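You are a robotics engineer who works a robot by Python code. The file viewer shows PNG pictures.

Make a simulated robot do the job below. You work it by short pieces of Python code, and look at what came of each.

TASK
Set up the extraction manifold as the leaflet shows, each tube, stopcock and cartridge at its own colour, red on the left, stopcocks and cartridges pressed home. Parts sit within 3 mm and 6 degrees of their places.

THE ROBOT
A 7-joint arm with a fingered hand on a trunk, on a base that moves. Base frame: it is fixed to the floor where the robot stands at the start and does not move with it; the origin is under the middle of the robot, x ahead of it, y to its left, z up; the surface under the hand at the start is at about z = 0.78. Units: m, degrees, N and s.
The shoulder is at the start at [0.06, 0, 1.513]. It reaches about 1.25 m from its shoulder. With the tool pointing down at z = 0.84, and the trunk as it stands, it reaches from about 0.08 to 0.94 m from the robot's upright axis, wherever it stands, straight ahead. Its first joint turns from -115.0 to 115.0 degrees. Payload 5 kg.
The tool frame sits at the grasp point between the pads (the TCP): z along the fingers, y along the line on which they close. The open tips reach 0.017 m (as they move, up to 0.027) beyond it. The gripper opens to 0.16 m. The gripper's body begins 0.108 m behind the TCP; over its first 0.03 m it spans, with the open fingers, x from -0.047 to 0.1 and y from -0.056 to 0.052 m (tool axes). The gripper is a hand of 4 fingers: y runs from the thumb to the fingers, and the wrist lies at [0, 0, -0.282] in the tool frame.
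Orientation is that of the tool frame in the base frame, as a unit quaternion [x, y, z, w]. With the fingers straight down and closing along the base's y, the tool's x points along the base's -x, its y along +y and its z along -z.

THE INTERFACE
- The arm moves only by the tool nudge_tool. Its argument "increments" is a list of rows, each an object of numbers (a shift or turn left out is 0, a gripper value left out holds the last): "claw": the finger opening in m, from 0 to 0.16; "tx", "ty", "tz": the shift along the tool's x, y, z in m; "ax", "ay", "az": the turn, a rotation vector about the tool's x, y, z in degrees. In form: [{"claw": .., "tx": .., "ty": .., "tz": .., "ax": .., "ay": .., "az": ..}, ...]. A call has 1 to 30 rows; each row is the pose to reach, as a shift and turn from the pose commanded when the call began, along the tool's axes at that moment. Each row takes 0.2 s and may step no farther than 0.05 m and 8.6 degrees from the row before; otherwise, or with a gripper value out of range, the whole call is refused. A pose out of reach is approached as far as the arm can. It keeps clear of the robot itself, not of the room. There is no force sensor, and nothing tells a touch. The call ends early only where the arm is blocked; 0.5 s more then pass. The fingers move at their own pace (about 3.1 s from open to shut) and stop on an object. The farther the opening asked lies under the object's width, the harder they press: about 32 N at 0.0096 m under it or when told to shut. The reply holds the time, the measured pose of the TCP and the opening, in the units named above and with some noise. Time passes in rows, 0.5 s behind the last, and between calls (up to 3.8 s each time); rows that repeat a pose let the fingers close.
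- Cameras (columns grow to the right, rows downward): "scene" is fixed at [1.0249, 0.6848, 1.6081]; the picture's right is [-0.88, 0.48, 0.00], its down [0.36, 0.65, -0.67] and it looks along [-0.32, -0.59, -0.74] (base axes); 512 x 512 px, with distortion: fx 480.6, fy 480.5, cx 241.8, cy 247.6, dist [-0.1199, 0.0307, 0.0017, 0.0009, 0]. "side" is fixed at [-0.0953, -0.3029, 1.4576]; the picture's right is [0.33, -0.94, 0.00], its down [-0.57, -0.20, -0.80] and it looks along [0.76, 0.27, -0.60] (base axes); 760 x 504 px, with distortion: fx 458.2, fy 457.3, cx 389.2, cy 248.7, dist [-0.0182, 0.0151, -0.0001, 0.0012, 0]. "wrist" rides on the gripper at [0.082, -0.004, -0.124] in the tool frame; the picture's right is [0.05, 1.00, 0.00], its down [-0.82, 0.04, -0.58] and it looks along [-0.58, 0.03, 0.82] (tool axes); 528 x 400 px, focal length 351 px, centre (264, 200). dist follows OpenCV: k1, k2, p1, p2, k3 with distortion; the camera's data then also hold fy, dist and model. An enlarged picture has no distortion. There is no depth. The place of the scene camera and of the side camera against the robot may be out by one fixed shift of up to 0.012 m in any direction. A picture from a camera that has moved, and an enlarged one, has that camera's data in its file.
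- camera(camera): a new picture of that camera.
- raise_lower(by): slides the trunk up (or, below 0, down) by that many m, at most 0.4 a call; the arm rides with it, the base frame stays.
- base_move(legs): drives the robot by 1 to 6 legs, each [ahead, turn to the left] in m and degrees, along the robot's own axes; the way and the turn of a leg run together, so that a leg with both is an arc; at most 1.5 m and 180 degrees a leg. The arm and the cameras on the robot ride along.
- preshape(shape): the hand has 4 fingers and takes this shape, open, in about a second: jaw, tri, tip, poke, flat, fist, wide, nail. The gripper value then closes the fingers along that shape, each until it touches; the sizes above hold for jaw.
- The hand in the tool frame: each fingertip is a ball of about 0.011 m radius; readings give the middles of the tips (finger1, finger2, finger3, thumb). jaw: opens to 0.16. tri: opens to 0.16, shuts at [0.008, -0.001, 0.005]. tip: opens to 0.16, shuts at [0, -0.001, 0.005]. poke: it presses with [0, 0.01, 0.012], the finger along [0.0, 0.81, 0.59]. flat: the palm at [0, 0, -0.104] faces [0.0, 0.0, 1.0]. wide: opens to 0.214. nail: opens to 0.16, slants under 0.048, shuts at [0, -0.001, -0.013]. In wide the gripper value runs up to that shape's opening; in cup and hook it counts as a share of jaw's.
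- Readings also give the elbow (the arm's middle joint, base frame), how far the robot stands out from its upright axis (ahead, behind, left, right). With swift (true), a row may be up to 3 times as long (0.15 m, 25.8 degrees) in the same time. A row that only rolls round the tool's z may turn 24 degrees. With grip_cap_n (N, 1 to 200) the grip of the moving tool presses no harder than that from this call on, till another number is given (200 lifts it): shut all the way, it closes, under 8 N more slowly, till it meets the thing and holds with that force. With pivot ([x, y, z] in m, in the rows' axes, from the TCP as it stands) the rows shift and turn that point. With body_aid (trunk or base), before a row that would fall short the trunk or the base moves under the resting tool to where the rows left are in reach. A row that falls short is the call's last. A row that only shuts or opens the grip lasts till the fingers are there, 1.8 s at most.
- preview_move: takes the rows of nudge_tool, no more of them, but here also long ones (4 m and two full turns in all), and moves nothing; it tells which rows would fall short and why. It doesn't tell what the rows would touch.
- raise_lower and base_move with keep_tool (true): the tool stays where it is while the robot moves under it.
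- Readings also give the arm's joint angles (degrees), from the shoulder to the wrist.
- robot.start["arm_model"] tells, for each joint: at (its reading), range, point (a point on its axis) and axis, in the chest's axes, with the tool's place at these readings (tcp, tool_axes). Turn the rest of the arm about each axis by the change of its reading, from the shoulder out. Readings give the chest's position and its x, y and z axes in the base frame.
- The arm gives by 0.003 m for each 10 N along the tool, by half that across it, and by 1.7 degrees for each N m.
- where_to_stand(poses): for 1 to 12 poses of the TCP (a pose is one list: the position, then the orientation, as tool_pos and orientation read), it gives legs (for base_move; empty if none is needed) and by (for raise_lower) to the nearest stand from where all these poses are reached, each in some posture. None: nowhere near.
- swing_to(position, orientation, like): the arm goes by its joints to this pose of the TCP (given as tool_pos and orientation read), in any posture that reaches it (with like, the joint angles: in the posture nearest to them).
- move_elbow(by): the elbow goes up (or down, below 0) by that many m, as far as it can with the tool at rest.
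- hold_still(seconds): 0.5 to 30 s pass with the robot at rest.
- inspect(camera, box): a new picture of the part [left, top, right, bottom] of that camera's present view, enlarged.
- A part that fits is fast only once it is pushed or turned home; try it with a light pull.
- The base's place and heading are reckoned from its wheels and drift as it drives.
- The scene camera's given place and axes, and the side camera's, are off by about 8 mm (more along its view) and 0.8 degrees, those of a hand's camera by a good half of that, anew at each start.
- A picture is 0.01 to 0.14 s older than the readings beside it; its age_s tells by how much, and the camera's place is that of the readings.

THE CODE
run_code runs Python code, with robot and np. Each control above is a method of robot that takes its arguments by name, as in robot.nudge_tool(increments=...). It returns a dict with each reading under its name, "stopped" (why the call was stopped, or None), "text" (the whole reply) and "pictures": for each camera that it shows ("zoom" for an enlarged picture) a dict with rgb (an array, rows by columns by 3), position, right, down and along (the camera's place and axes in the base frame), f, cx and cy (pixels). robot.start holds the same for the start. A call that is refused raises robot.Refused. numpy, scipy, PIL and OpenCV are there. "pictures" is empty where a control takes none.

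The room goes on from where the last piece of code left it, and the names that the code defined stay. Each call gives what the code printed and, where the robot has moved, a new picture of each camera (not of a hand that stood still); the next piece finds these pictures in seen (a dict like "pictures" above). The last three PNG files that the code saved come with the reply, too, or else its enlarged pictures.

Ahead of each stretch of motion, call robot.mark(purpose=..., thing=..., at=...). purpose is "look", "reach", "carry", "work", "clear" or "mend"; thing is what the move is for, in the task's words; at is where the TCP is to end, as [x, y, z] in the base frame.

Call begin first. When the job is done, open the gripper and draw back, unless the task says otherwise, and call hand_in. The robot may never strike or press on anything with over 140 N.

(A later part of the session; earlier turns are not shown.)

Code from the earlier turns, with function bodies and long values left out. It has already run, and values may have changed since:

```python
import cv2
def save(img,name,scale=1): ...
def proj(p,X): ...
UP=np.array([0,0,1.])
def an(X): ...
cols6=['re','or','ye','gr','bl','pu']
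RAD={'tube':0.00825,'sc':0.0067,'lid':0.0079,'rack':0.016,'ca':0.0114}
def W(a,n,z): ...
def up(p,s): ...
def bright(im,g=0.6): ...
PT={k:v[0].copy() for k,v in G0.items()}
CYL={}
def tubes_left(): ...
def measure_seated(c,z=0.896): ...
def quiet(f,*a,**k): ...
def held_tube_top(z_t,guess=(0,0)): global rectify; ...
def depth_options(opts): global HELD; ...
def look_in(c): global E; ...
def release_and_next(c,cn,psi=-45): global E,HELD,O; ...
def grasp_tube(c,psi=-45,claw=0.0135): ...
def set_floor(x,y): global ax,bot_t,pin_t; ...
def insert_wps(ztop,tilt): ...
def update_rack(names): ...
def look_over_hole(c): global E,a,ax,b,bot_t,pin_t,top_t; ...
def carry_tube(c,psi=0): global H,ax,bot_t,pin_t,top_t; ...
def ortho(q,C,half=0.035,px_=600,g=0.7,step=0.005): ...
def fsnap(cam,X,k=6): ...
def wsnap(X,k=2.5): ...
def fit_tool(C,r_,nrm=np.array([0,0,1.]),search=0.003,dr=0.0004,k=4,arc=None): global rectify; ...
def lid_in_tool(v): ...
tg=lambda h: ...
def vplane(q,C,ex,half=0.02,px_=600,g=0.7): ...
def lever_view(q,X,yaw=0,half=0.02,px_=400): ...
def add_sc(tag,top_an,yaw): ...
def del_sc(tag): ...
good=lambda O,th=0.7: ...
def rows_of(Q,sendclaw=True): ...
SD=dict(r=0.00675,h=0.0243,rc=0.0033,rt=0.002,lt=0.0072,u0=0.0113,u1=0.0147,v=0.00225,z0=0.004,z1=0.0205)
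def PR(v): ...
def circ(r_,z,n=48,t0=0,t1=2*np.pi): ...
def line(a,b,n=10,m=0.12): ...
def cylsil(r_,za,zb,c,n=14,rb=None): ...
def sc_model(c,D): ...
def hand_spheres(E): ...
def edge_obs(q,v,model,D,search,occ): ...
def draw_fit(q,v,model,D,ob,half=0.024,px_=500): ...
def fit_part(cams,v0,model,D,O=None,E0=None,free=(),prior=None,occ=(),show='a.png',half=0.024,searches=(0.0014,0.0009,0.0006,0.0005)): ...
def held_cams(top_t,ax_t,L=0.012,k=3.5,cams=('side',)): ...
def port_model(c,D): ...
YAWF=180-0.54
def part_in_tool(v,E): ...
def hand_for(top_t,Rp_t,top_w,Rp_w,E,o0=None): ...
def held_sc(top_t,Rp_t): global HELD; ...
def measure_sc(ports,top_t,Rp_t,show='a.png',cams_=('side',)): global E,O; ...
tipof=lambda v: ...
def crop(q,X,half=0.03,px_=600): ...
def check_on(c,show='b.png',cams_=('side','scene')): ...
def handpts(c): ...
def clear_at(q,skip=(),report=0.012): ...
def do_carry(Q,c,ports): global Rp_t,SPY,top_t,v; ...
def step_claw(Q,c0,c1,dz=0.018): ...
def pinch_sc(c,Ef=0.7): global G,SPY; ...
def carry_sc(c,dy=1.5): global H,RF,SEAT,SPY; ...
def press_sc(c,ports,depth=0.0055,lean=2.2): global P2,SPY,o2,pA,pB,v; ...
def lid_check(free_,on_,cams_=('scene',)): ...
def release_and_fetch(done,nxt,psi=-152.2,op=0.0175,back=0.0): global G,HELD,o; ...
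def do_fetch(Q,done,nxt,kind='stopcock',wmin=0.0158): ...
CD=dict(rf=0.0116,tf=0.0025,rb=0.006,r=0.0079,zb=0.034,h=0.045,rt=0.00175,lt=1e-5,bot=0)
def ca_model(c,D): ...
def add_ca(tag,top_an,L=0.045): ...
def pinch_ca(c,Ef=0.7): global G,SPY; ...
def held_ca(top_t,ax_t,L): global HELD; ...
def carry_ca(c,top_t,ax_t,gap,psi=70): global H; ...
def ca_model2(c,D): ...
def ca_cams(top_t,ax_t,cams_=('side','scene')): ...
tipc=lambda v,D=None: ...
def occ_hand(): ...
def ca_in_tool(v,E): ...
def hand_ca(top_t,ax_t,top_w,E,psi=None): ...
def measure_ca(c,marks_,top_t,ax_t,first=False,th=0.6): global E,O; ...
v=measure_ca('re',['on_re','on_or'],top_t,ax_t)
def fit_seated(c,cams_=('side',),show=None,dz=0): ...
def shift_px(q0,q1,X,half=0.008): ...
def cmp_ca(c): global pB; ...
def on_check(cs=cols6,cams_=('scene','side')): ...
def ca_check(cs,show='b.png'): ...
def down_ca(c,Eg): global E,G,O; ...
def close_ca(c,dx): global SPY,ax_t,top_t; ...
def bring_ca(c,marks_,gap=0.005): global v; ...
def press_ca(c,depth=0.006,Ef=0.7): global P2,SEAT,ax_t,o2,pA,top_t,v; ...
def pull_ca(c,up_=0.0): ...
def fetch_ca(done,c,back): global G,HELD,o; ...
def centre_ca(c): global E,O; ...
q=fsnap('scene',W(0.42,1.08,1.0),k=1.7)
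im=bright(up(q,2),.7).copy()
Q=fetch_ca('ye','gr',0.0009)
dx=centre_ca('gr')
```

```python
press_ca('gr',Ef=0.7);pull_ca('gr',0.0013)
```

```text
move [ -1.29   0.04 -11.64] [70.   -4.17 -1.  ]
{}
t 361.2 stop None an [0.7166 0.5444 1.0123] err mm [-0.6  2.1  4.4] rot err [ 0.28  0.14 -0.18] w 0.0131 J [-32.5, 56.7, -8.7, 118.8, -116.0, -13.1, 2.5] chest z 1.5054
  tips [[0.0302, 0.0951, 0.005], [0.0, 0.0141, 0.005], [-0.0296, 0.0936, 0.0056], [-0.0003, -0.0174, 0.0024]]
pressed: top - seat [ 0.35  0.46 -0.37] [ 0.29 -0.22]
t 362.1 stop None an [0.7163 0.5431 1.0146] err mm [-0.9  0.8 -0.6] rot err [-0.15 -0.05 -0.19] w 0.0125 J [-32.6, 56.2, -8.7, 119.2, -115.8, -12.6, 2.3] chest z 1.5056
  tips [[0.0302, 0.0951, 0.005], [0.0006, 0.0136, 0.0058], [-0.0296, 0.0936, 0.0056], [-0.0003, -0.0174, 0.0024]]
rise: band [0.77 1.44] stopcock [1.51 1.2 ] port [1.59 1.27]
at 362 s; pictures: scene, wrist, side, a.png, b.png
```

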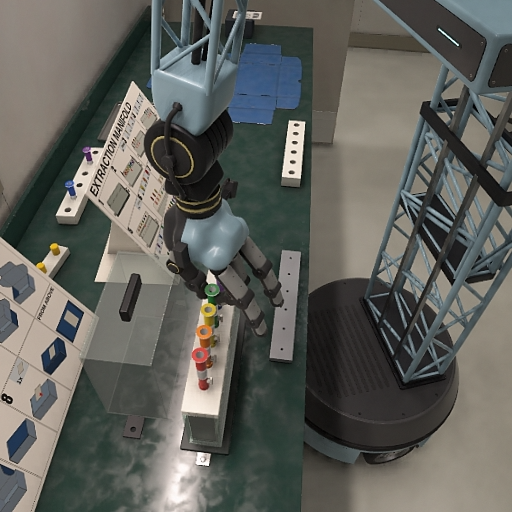

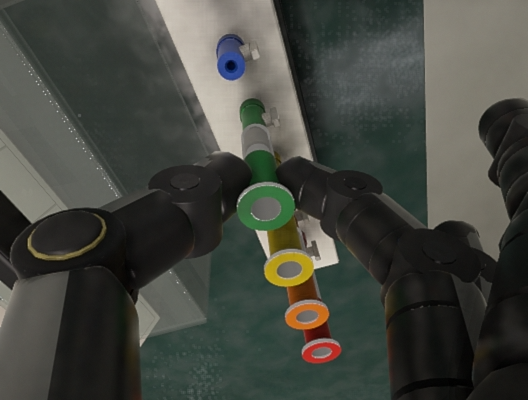

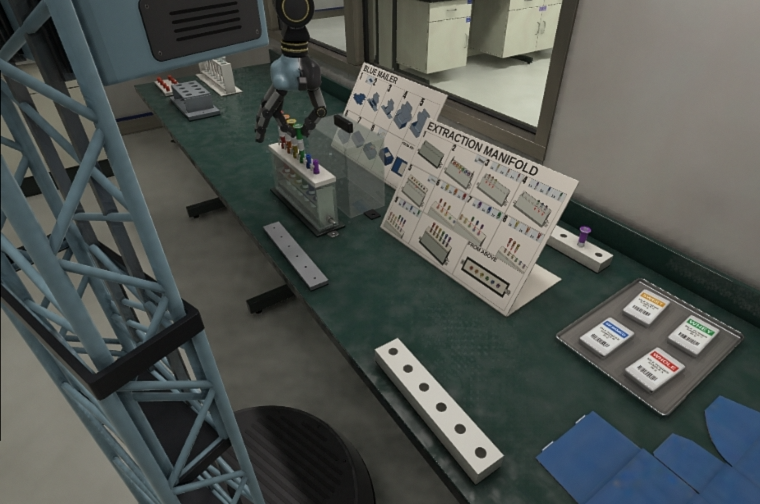

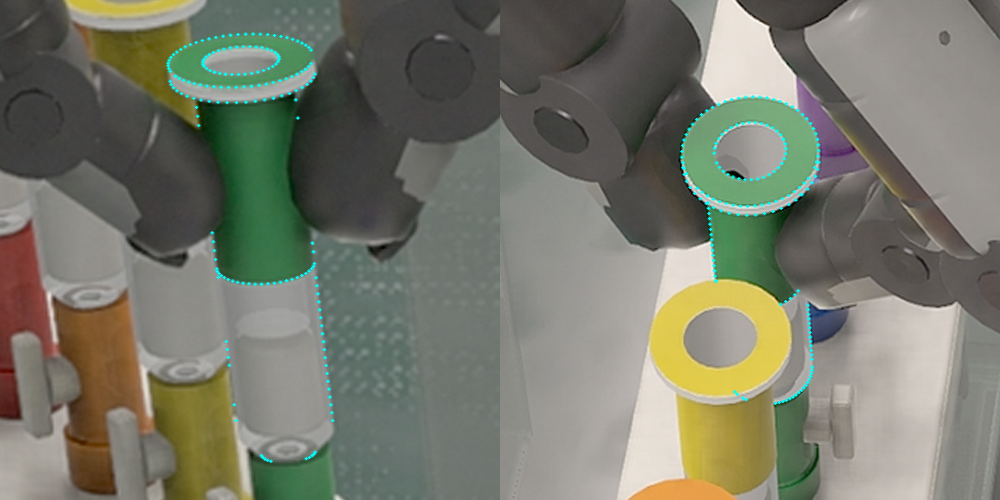

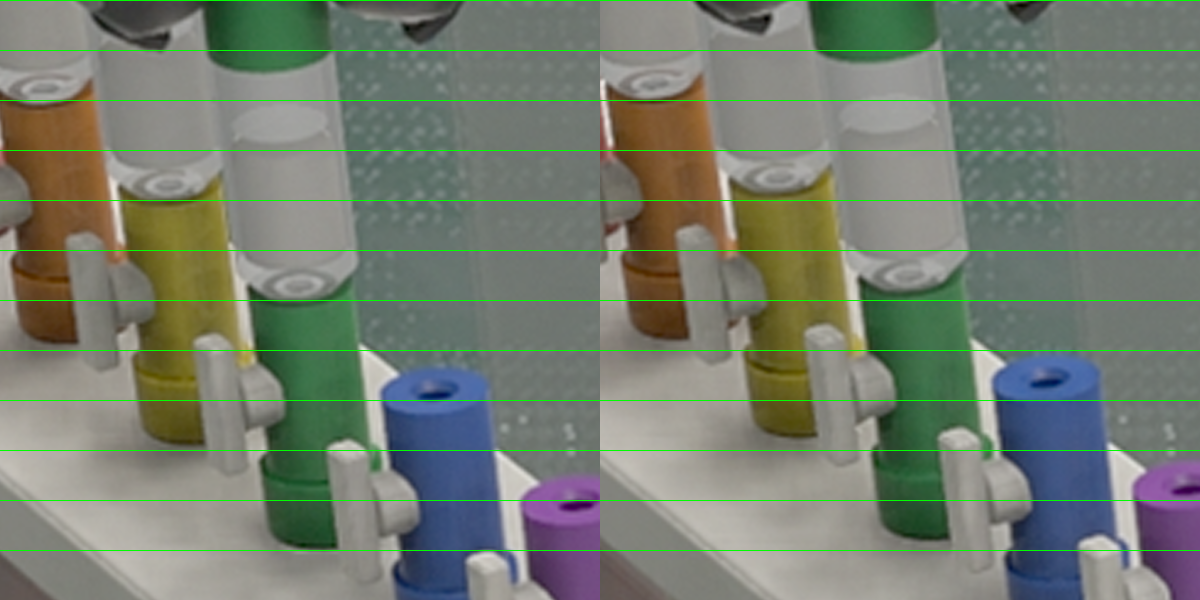

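```python
Q=fetch_ca('gr','bl',0.0017)
do_fetch(Q,'gr','ca_bl',kind='cartridge',wmin=0.03)
dx=centre_ca('bl')
def on_check(cs,guess=np.zeros(3),cams_=('scene','side'),show=None):
    out={}
    for c in cs:
        v0=np.r_[PT['on_'+c]+guess,0,0,YAWF];cams=[fsnap(k,v0[:3]-0.012*UP) for k in cams_]
        vv,_,_=quiet(fit_part,cams,v0,sc_model,dict(SD,lt=1e-5),show=show,searches=(0.0022,0.0014,0.0008,0.0005),prior=[.002,.002,.0005,.2,.2,5]);out[c]=vv[:3]-PT['on_'+c];print(c,np.round(an(out[c])*1e3,2),round(vv[5]-YAWF,1))
    return out
d=on_check(cols6[4:],W(-0.0005,0.001,0),show='c.png');ca_check(['re','or','ye','gr'])
```

```text
25 (True, 'every row is in reach') {'caholder': (14.0, 24.0, 36.0), 'wall': (17.7, 17.0, 54.0), 'ca_bl': (4.6, 23.0, 12.0), 'ca_bl_b': (8.3, 23.0, 12.0), 'up_ye': (17.8, 2.0, 12.0), 'up_gr': (4.5, 2.0, 36.0), 'up_gr_b': (8.2, 1.0, 36.0), 'leaflet': (17.6, 24.0, 24.0)}
t 364.1 stop None an [0.7177 0.5437 1.0149] err mm [0.5 1.4 1.4] rot err [-0.06  0.02 -0.08] w 0.0346 J [-32.5, 56.3, -8.5, 119.2, -115.7, -12.5, 2.1] chest z 1.5057
  tips [[0.0304, 0.1249, -0.0148], [-0.0004, 0.0278, 0.0068], [-0.0304, 0.1232, -0.0138], [-0.0003, -0.0304, 0.0042]]
t 369.3 stop None an [0.2999 0.975  0.846 ] err mm [0.5 0.4 1.9] rot err [ 0.16 -0.08  0.16] w 0.0342 J [8.0, 94.5, -32.7, 52.6, -128.0, -48.3, 18.0] chest z 1.5124
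  tips [[0.0304, 0.1249, -0.0148], [-0.0004, 0.0278, 0.0068], [-0.0296, 0.126, -0.0149], [-0.0003, -0.0304, 0.0042]]
true-cmd [0.92 1.15 0.66] [-0.   -0.03  0.13] max res mm 0.05
['ca_bl'] barrel at pinch, tool [ 0.76 -0.1   1.75]
bl [-0.66  1.39  0.  ] 1.8
pu [-0.79  1.25 -0.  ] 1.5
cartridge re top - seat [ 0.12  1.09 -0.19] tilt [-0.31 -0.74]
cartridge or top - seat [-0.18  1.06 -0.2 ] tilt [-0.26 -0.59]
cartridge ye top - seat [-0.58  0.93 -0.22] tilt [-0.41  0.01]
cartridge gr top - seat [ 0.15  0.88 -0.26] tilt [-0.37 -0.64]
at 369 s; pictures: scene, wrist, side, a.png, c.png, b.png
```

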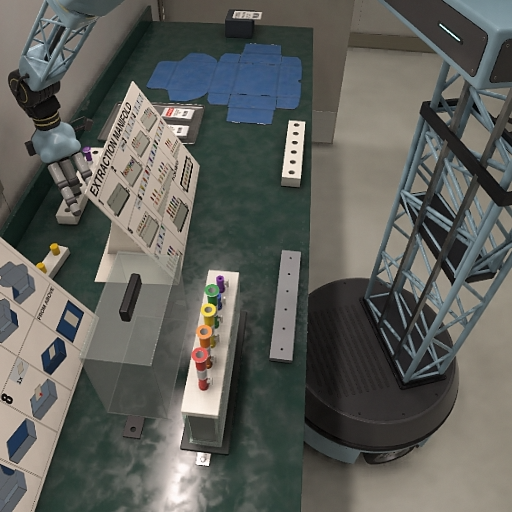

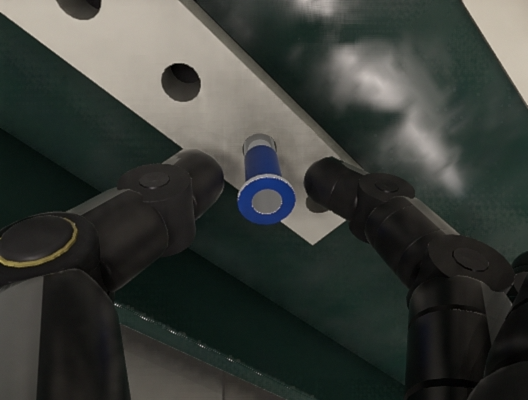

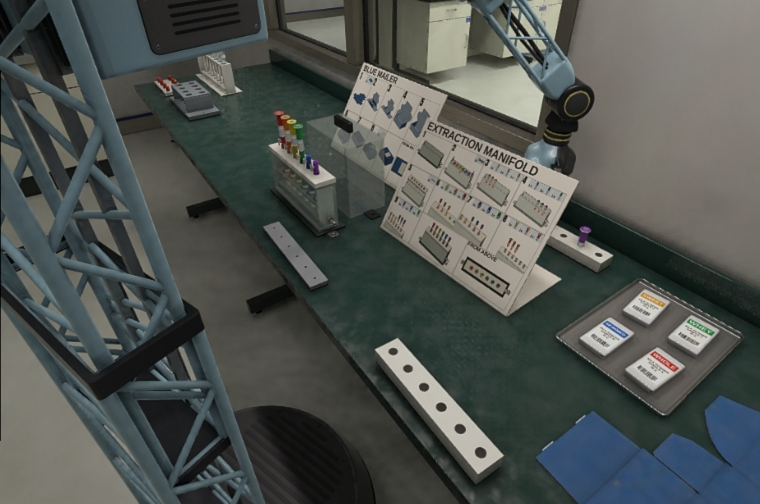

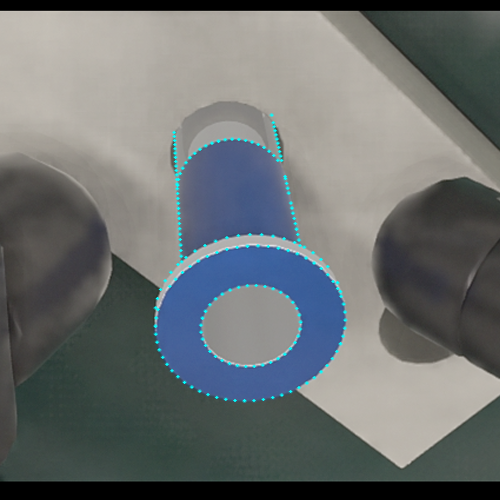

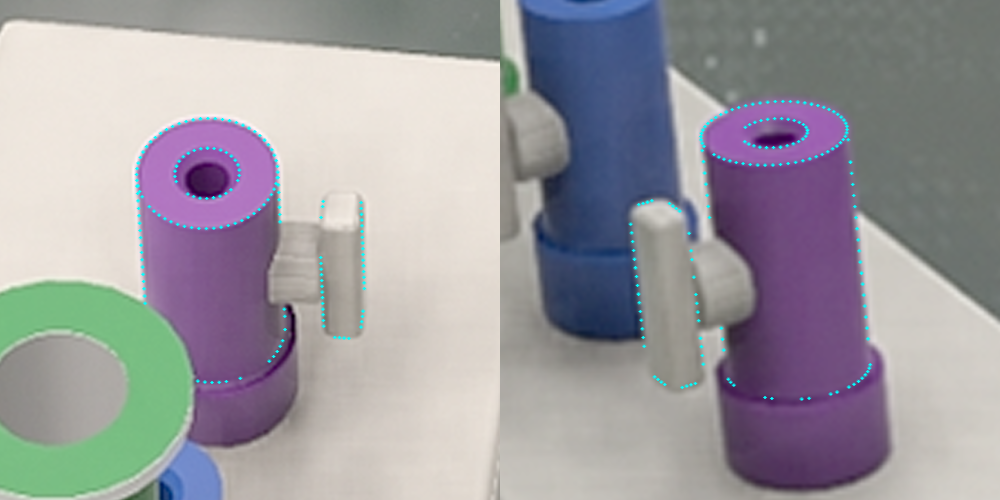

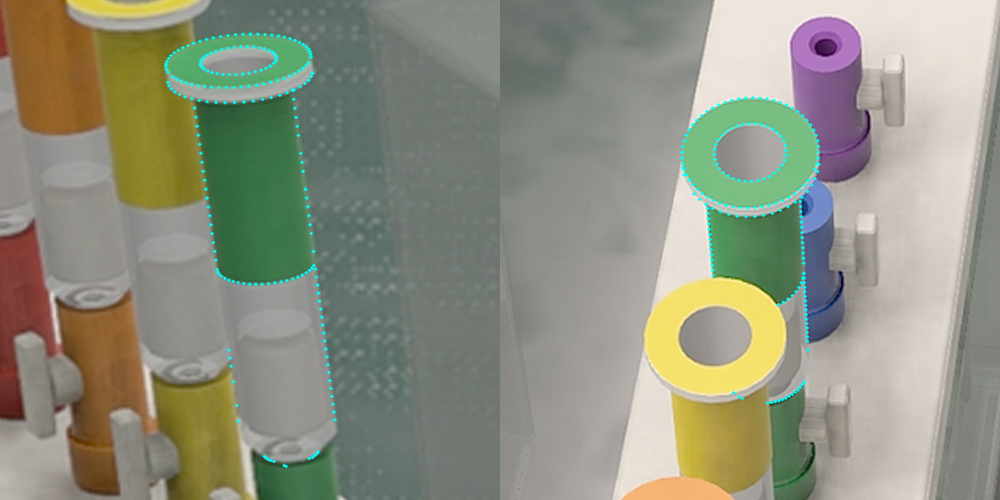

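```python
def shift_lid(d_re,d_pu):
    for i,c in enumerate(cols6):
        dd=d_re+(d_pu-d_re)*i/5;PT['on_'+c]=PT['on_'+c]+dd
        if 'up_'+c in CYL: add_ca('up_'+c,an(PT['on_'+c])+[0,0,CD['hc']],0.0667)
        add_sc('on_'+c,an(PT['on_'+c]),YAWF)
shift_lid(W(-0.0007,0.0015,0),W(-0.00072,0.00128,0))
close_ca('bl',dx);bring_ca('bl',['on_pu'])
```

```text
2 rows; every row is in reach ; {'caholder': (13.4, 1.0, 36.0), 'wall': (17.9, 1.0, 54.0), 'ca_bl': (2.4, 2.0, 38.0), 'leaflet': (16.9, 1.0, 24.0)}
t 371.4 stop None an [0.2986 0.9742 0.8447] err mm [-0.2  0.2  1.5] rot err [ 0.07 -0.01  0.15] w 0.0135 J [8.0, 94.5, -32.6, 52.8, -127.8, -48.1, 17.8] chest z 1.5123
  tips [[0.0301, 0.1115, -0.0037], [0.0007, 0.0152, 0.0063], [-0.0301, 0.1123, -0.0052], [-0.0004, -0.0202, 0.0031]]
top in tool [ -0.18  -0.18 -13.77] tilt [ 0.11 -0.01]
24
24 rows; every row is in reach ; {'wall': (18.2, 1.0, 54.0), 'on_bl': (5.0, 24.0, 61.0), 'on_bl_lv': (13.1, 24.0, 61.0), 'on_bl_hub': (13.5, 24.0, 61.0), 'up_gr': (13.7, 23.0, 12.0), 'up_gr_b': (17.4, 23.0, 12.0)}
t 376.7 stop None an [0.6798 0.5434 1.0239] err mm [-0.5  0.4 -0.5] rot err [0.05 0.29 0.17] w 0.0124 J [-29.9, 55.6, -8.6, 122.1, -111.7, -11.8, -5.2] chest z 1.5134
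  tips [[0.0295, 0.0957, 0.0048], [-0.0001, 0.0128, 0.0061], [-0.0303, 0.0954, 0.004], [-0.0004, -0.0202, 0.0031]]
true-cmd [-0.61 -0.22 -0.27] [-0.03  0.1   0.08] max res mm 0.02
pts [211, 231, 197] med res 0.27 top [0.6796 0.5443 1.0379] tilt a,n / yaw [-0.04  0.42 -0.  ] {}
['on_pu'] E [-0.62 -0.13 -0.39] top in tool [ -0.46  -0.34 -13.9 ] tip - hole [0.59 0.18 4.73]
at 377 s; pictures: scene, wrist, side, b.png, a.png
```

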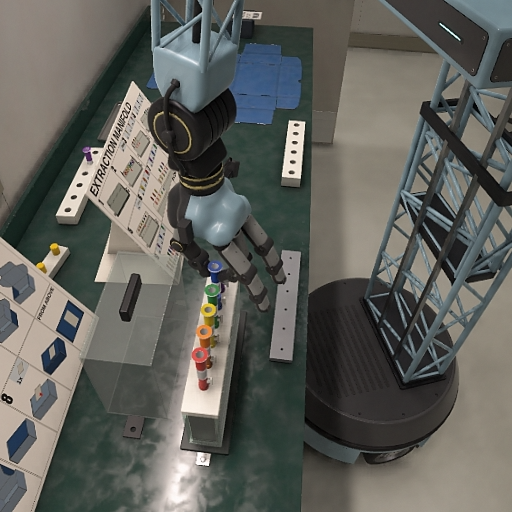

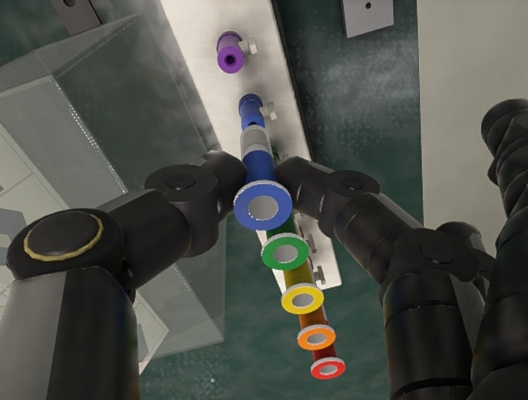

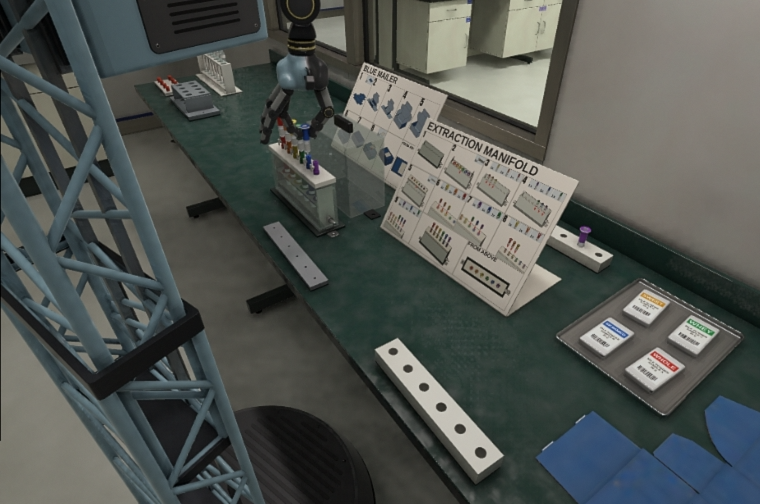

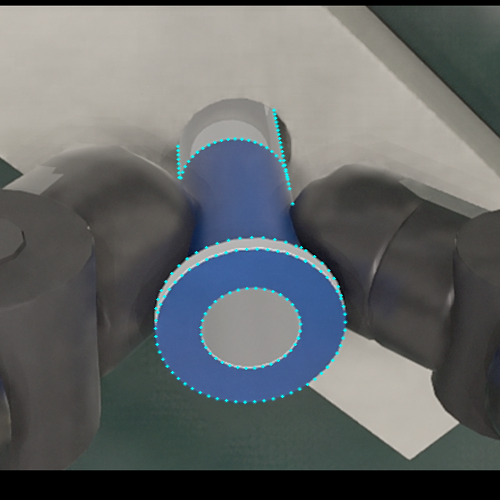

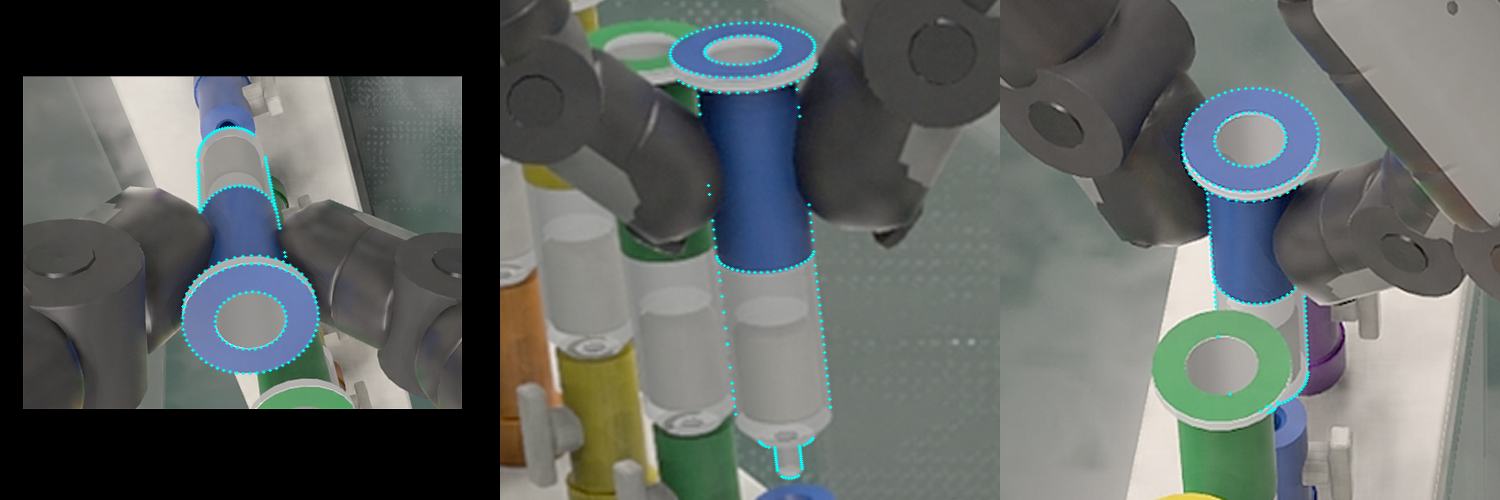

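```python
press_ca('bl',Ef=0.7);pull_ca('bl',0.0011)
```

```text
move [ -0.25  -0.2  -11.4 ] [70.   -4.01  0.37]
{}
t 378.2 stop None an [0.6778 0.5432 1.0116] err mm [-2.3  0.4  4.6] rot err [-0.21  0.21  0.17] w 0.0126 J [-28.6, 56.9, -7.1, 121.2, -113.3, -10.1, -3.8] chest z 1.5129
  tips [[0.0295, 0.0957, 0.0048], [0.0002, 0.0129, 0.006], [-0.0303, 0.0954, 0.004], [0.0001, -0.0179, 0.0028]]
pressed: top - seat [-0.32  0.39 -0.42] [0.23 0.28]
t 379.0 stop None an [0.6801 0.5418 1.0127] err mm [ 0.  -1.  -1.4] rot err [0.01 0.09 0.03] w 0.0125 J [-29.1, 56.7, -7.5, 121.4, -113.3, -10.6, -3.5] chest z 1.5112
  tips [[0.0295, 0.0957, 0.0048], [-0.0008, 0.0124, 0.0059], [-0.0303, 0.0954, 0.004], [-0.0001, -0.019, 0.0028]]
rise: band [-0.76  0.56] stopcock [-0.23  0.33] port [-0.24  0.41]
at 379 s; pictures: scene, wrist, side, a.png, b.png
```

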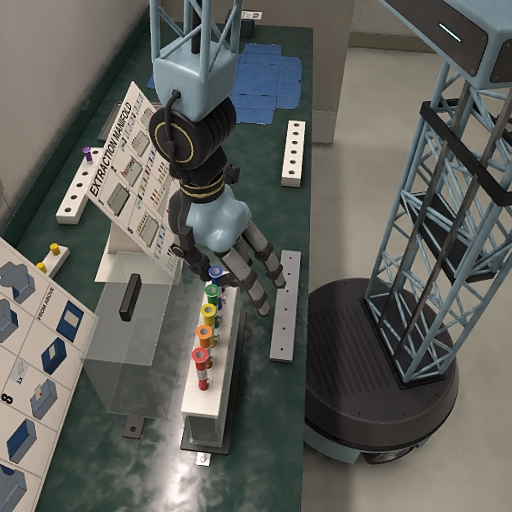

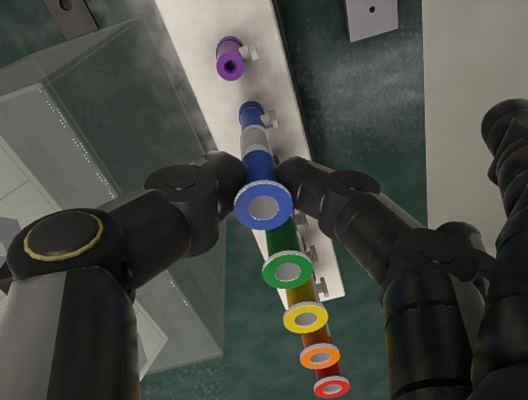

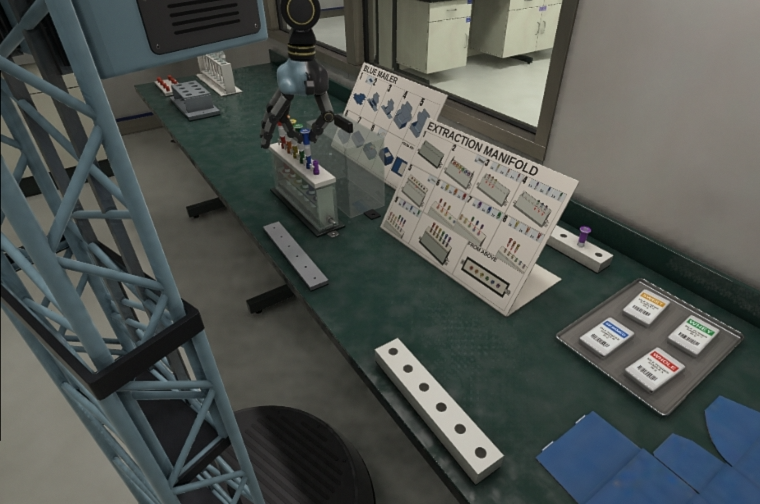

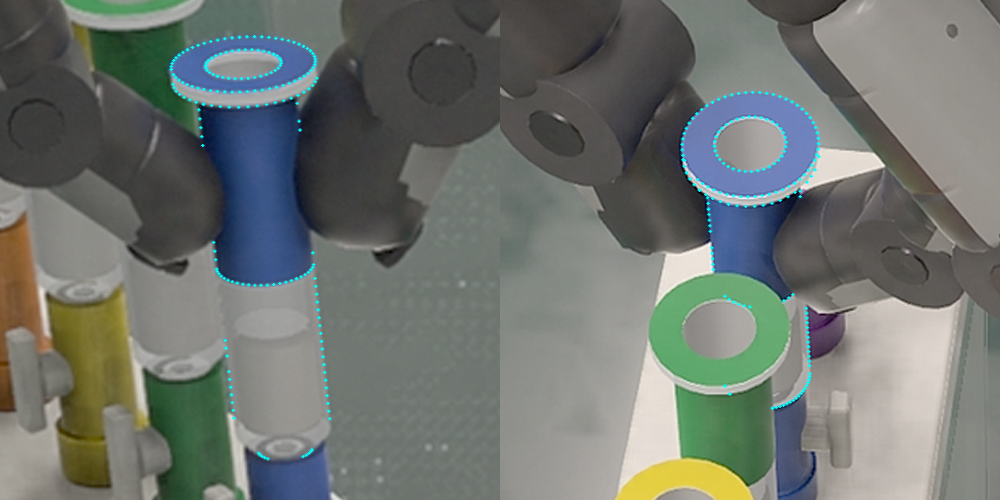

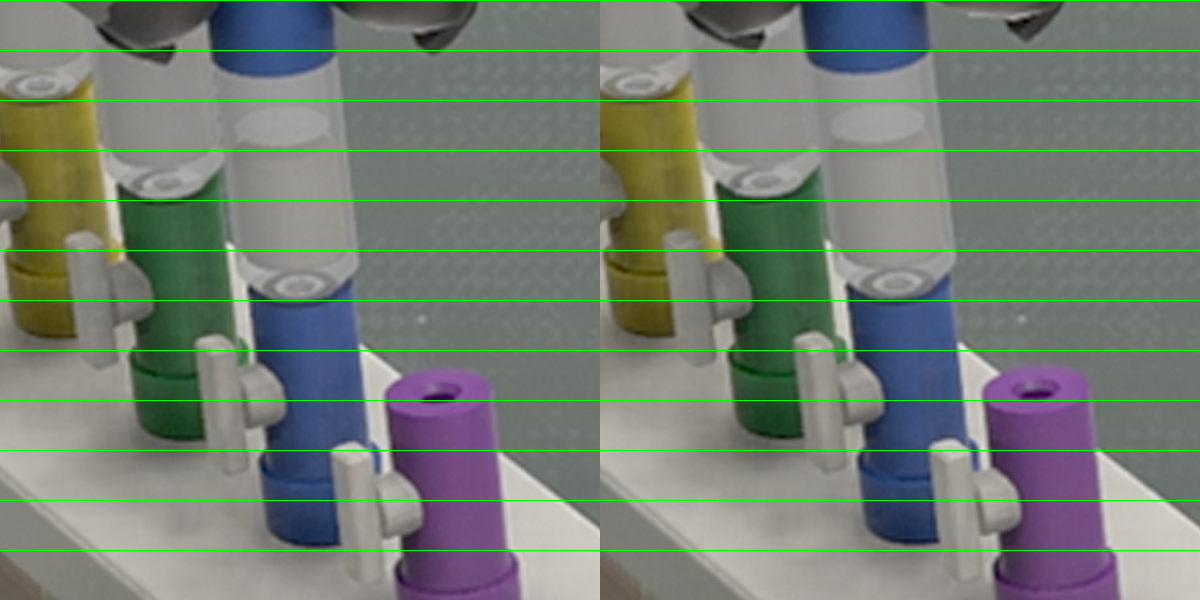

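```python
Q=fetch_ca('bl','pu',0.0008)
do_fetch(Q,'bl','ca_pu',kind='cartridge',wmin=0.03)
dx=centre_ca('pu')
d=on_check(['pu'],show='c.png');ca_check(cols6[:5])
```

```text
27 (True, 'every row is in reach') {'caholder': (14.0, 26.0, 36.0), 'wall': (14.2, 19.0, 54.0), 'ca_pu': (4.6, 25.0, 12.0), 'ca_pu_b': (8.3, 25.0, 12.0), 'up_gr': (16.9, 2.0, 12.0), 'up_bl': (3.5, 2.0, 36.0), 'up_bl_b': (7.2, 1.0, 36.0), 'leaflet': (12.9, 26.0, 24.0)}
t 380.9 stop None an [0.68   0.5419 1.0128] err mm [-0.1 -0.9 -0.5] rot err [0.01 0.09 0.03] w 0.0341 J [-29.1, 56.7, -7.5, 121.4, -113.3, -10.5, -3.6] chest z 1.5113
  tips [[0.0302, 0.1233, -0.0145], [0.0, 0.0271, 0.0057], [-0.0298, 0.1245, -0.0149], [0.0001, -0.0302, 0.0043]]
t 386.7 stop None an [0.1551 0.9785 0.8438] err mm [-0.3  0.4 -0.3] rot err [-0.09 -0.03 -0.08] w 0.0338 J [19.1, 98.3, -36.2, 43.6, -128.1, -53.0, 12.7] chest z 1.5126
  tips [[0.0299, 0.1242, -0.0149], [-0.0001, 0.0276, 0.0059], [-0.0303, 0.1251, -0.0153], [0.0001, -0.0302, 0.0043]]
true-cmd [ 0.02  0.13 -0.41] [-0.05 -0.04 -0.08] max res mm 0.04
['ca_pu'] barrel at pinch, tool [ 0.32 -0.08 -0.62]
pu [-0.11 -0.04 -0.02] 1.9
cartridge re top - seat [ 0.62 -0.36 -0.19] tilt [-0.27 -0.7 ]
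cartridge or top - seat [ 0.27 -0.39 -0.22] tilt [-0.24 -0.46]
cartridge ye top - seat [ 0.07 -0.44 -0.2 ] tilt [-0.3  -0.03]
cartridge gr top - seat [ 0.69 -0.5  -0.27] tilt [-0.25 -0.44]
cartridge bl top - seat [ 0.13 -0.42 -0.35] tilt [-0.34 -0.2 ]
at 387 s; pictures: scene, wrist, side, a.png, c.png, b.png
```

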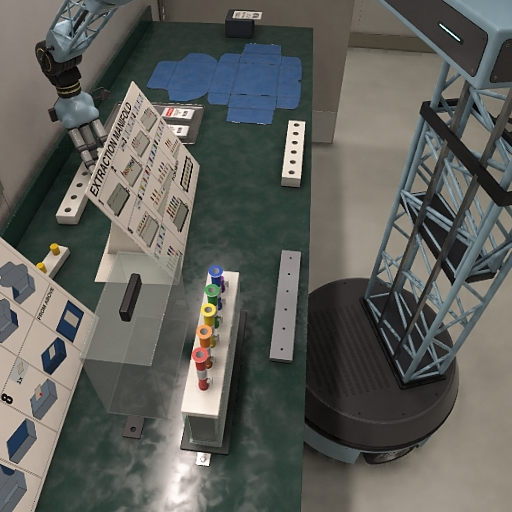

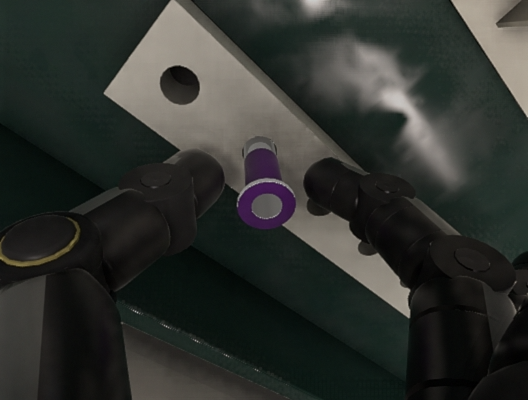

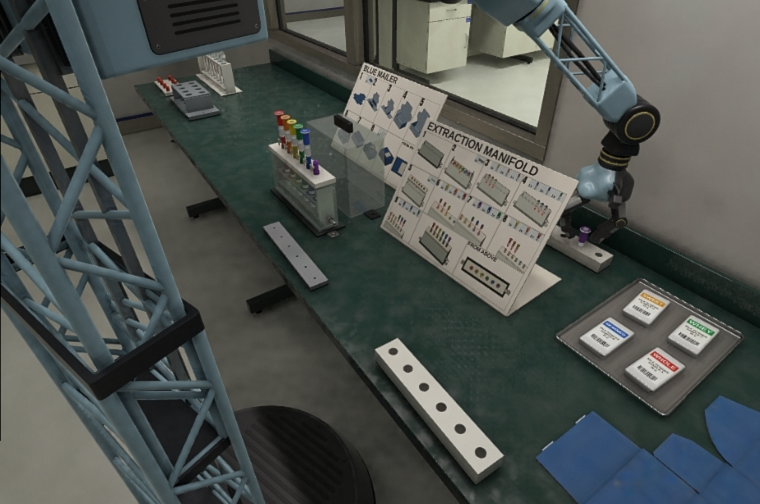

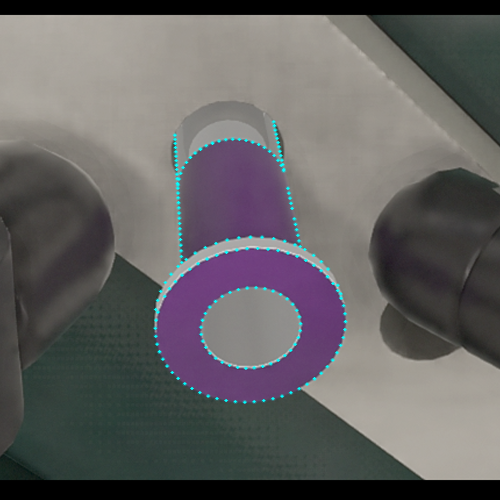

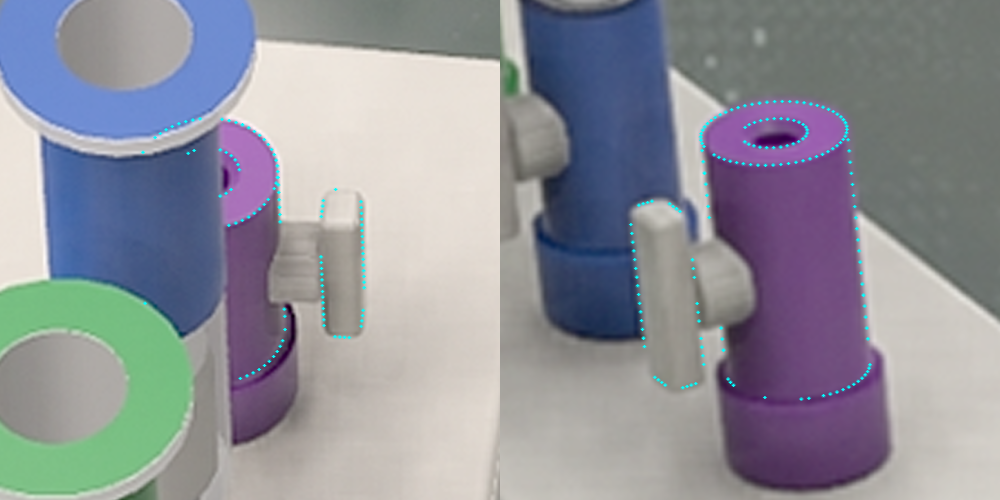

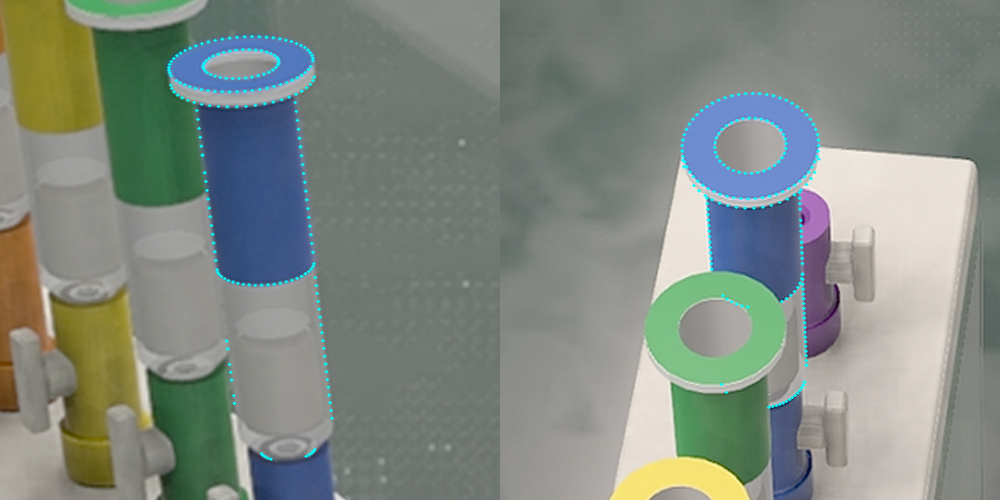

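```python
RAD['up']=0.0113;PT['on_pu']=PT['on_pu']+W(-0.0001,-0.00004,0)
PT['up_bl']=PT['on_bl']+CD['hc']*UP+W(0.0001,-0.00038,-0.00035);PT['up_gr']=PT['on_gr']+CD['hc']*UP+W(0.00062,-0.00045,-0.00027)
close_ca('pu',dx);bring_ca('pu',['up_bl','up_gr'])
v2,_,_=fit_part([fsnap(k,v[:3]-0.04*UP) for k in('side','scene')],v,ca_model2,CD,occ=occ_hand(),half=0.042,prior=[.002,.002,.002,5,5,.01],searches=(0.0008,0.0005),show=None);print('fixed cameras only: tip - hole',an(tipc(v2)-PT['on_pu'])*1e3)
```

```text
1 rows; every row is in reach ; {'caholder': (14.4, 1.0, 36.0), 'wall': (14.2, 1.0, 54.0), 'ca_pu': (2.0, 1.0, 38.0), 'leaflet': (12.9, 1.0, 24.0)}
t 388.4 stop None an [0.1551 0.9785 0.8437] err mm [-0.3  0.4 -0.4] rot err [-0.09 -0.03 -0.08] w 0.0106 J [19.1, 98.3, -36.2, 43.7, -128.1, -52.9, 12.7] chest z 1.5126
  tips [[0.0299, 0.1106, -0.0046], [0.0, 0.0158, 0.006], [-0.0303, 0.1124, -0.0034], [-0.0002, -0.0167, 0.0034]]
top in tool [ -0.17   1.89 -14.94] tilt [-0.02 -0.26]
25
25 rows; every row is in reach ; {'wall': (14.2, 1.0, 54.0), 'on_pu': (5.0, 25.0, 61.0), 'on_pu_lv': (13.0, 25.0, 61.0), 'on_pu_hub': (13.5, 25.0, 61.0), 'up_bl': (13.5, 24.0, 12.0), 'up_bl_b': (17.2, 24.0, 12.0)}
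t 394.0 stop None an [0.6405 0.5446 1.0235] err mm [-1.2  0.1  0.3] rot err [ 0.17 -0.06  0.04] w 0.0093 J [-22.6, 54.9, -4.6, 124.9, -110.1, -7.8, -11.8] chest z 1.5127
  tips [[0.03, 0.0963, 0.0042], [-0.0004, 0.0146, 0.0063], [-0.0297, 0.0997, 0.0032], [-0.0001, -0.0161, 0.0039]]
true-cmd [-0.39 -0.6  -0.22] [ 0.19 -0.07 -0.  ] max res mm 0.01
pts [205, 219, 199] med res 0.29 top [0.6424 0.5429 1.0381] tilt a,n / yaw [-0.09 -0.41 -0.  ] {}
['up_bl', 'up_gr'] E [-0.14 -0.58 -0.41] top in tool [ -0.47   2.35 -15.15] tip - hole [ 0.3  -0.72  4.84]
pts [219, 198] med res 0.33 top [0.6424 0.5429 1.0381] tilt a,n / yaw [-0.09 -0.4  -0.  ] {}
fixed cameras only: tip - hole [ 0.3316 -0.7461  4.8359]
at 394 s; pictures: scene, wrist, side, b.png, a.png
```

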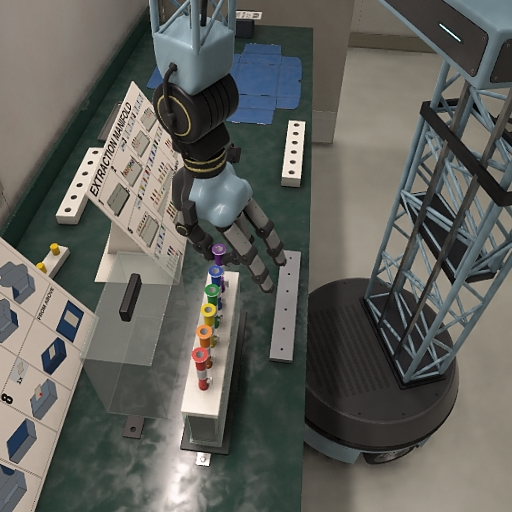

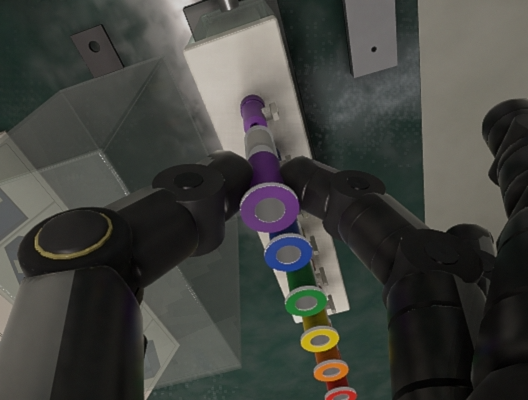

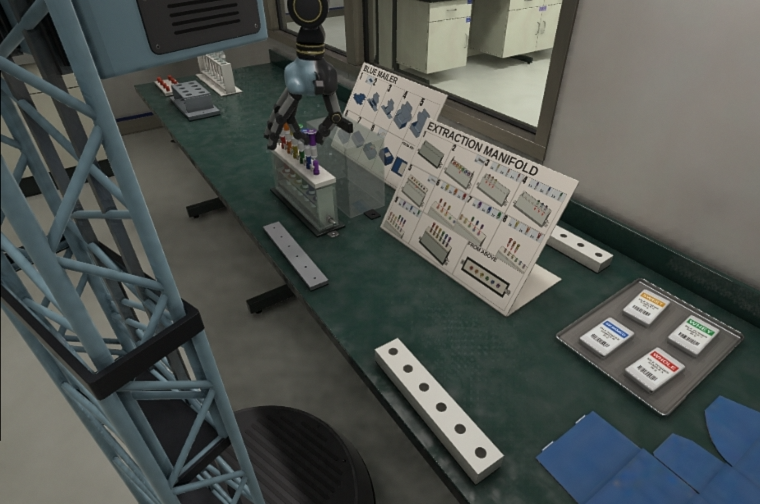

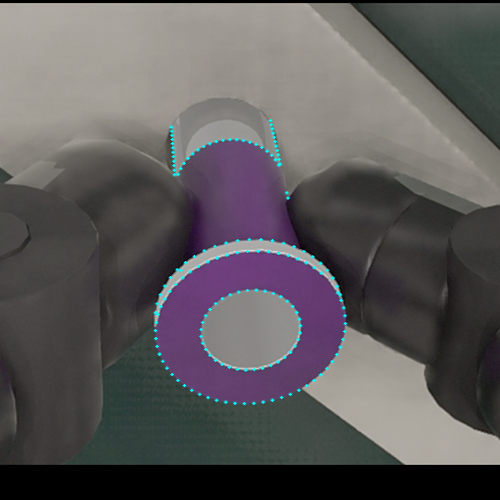

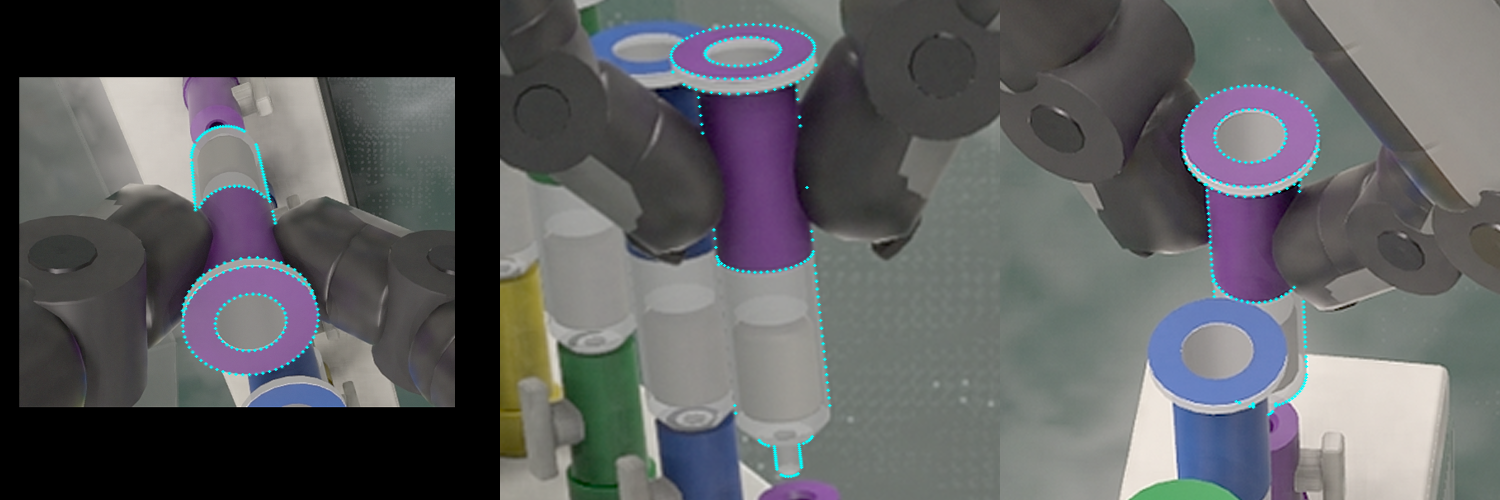

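```python
press_ca('pu',Ef=0.7);pull_ca('pu',0.0011)
```

```text
move [ -0.67   0.61 -11.52] [70.   -4.38 -0.31]
{}
t 395.4 stop None an [0.6403 0.5451 1.01  ] err mm [-0.7 -0.   4.3] rot err [ 0.08  0.04 -0.07] w 0.0099 J [-18.6, 56.5, -0.7, 124.2, -108.7, -4.8, -14.9] chest z 1.5128
  tips [[0.03, 0.0963, 0.0042], [-0.0003, 0.0155, 0.0062], [-0.0297, 0.0997, 0.0032], [0.0001, -0.0151, 0.0034]]
pressed: top - seat [-0.1   0.64 -0.47] [0.42 0.01]
t 396.2 stop None an [0.6411 0.5453 1.0121] err mm [ 0.2  0.2 -0.7] rot err [0.17 0.11 0.07] w 0.0093 J [-19.4, 56.2, -1.5, 124.3, -108.8, -5.6, -14.5] chest z 1.5125
  tips [[0.03, 0.0963, 0.0042], [0.0, 0.0151, 0.0059], [-0.0297, 0.0997, 0.0032], [0.0002, -0.0163, 0.0045]]
rise: band [-0.16  0.73] stopcock [-0.07  0.49] port [-0.07  0.5 ]
at 396 s; pictures: scene, wrist, side, a.png, b.png
```

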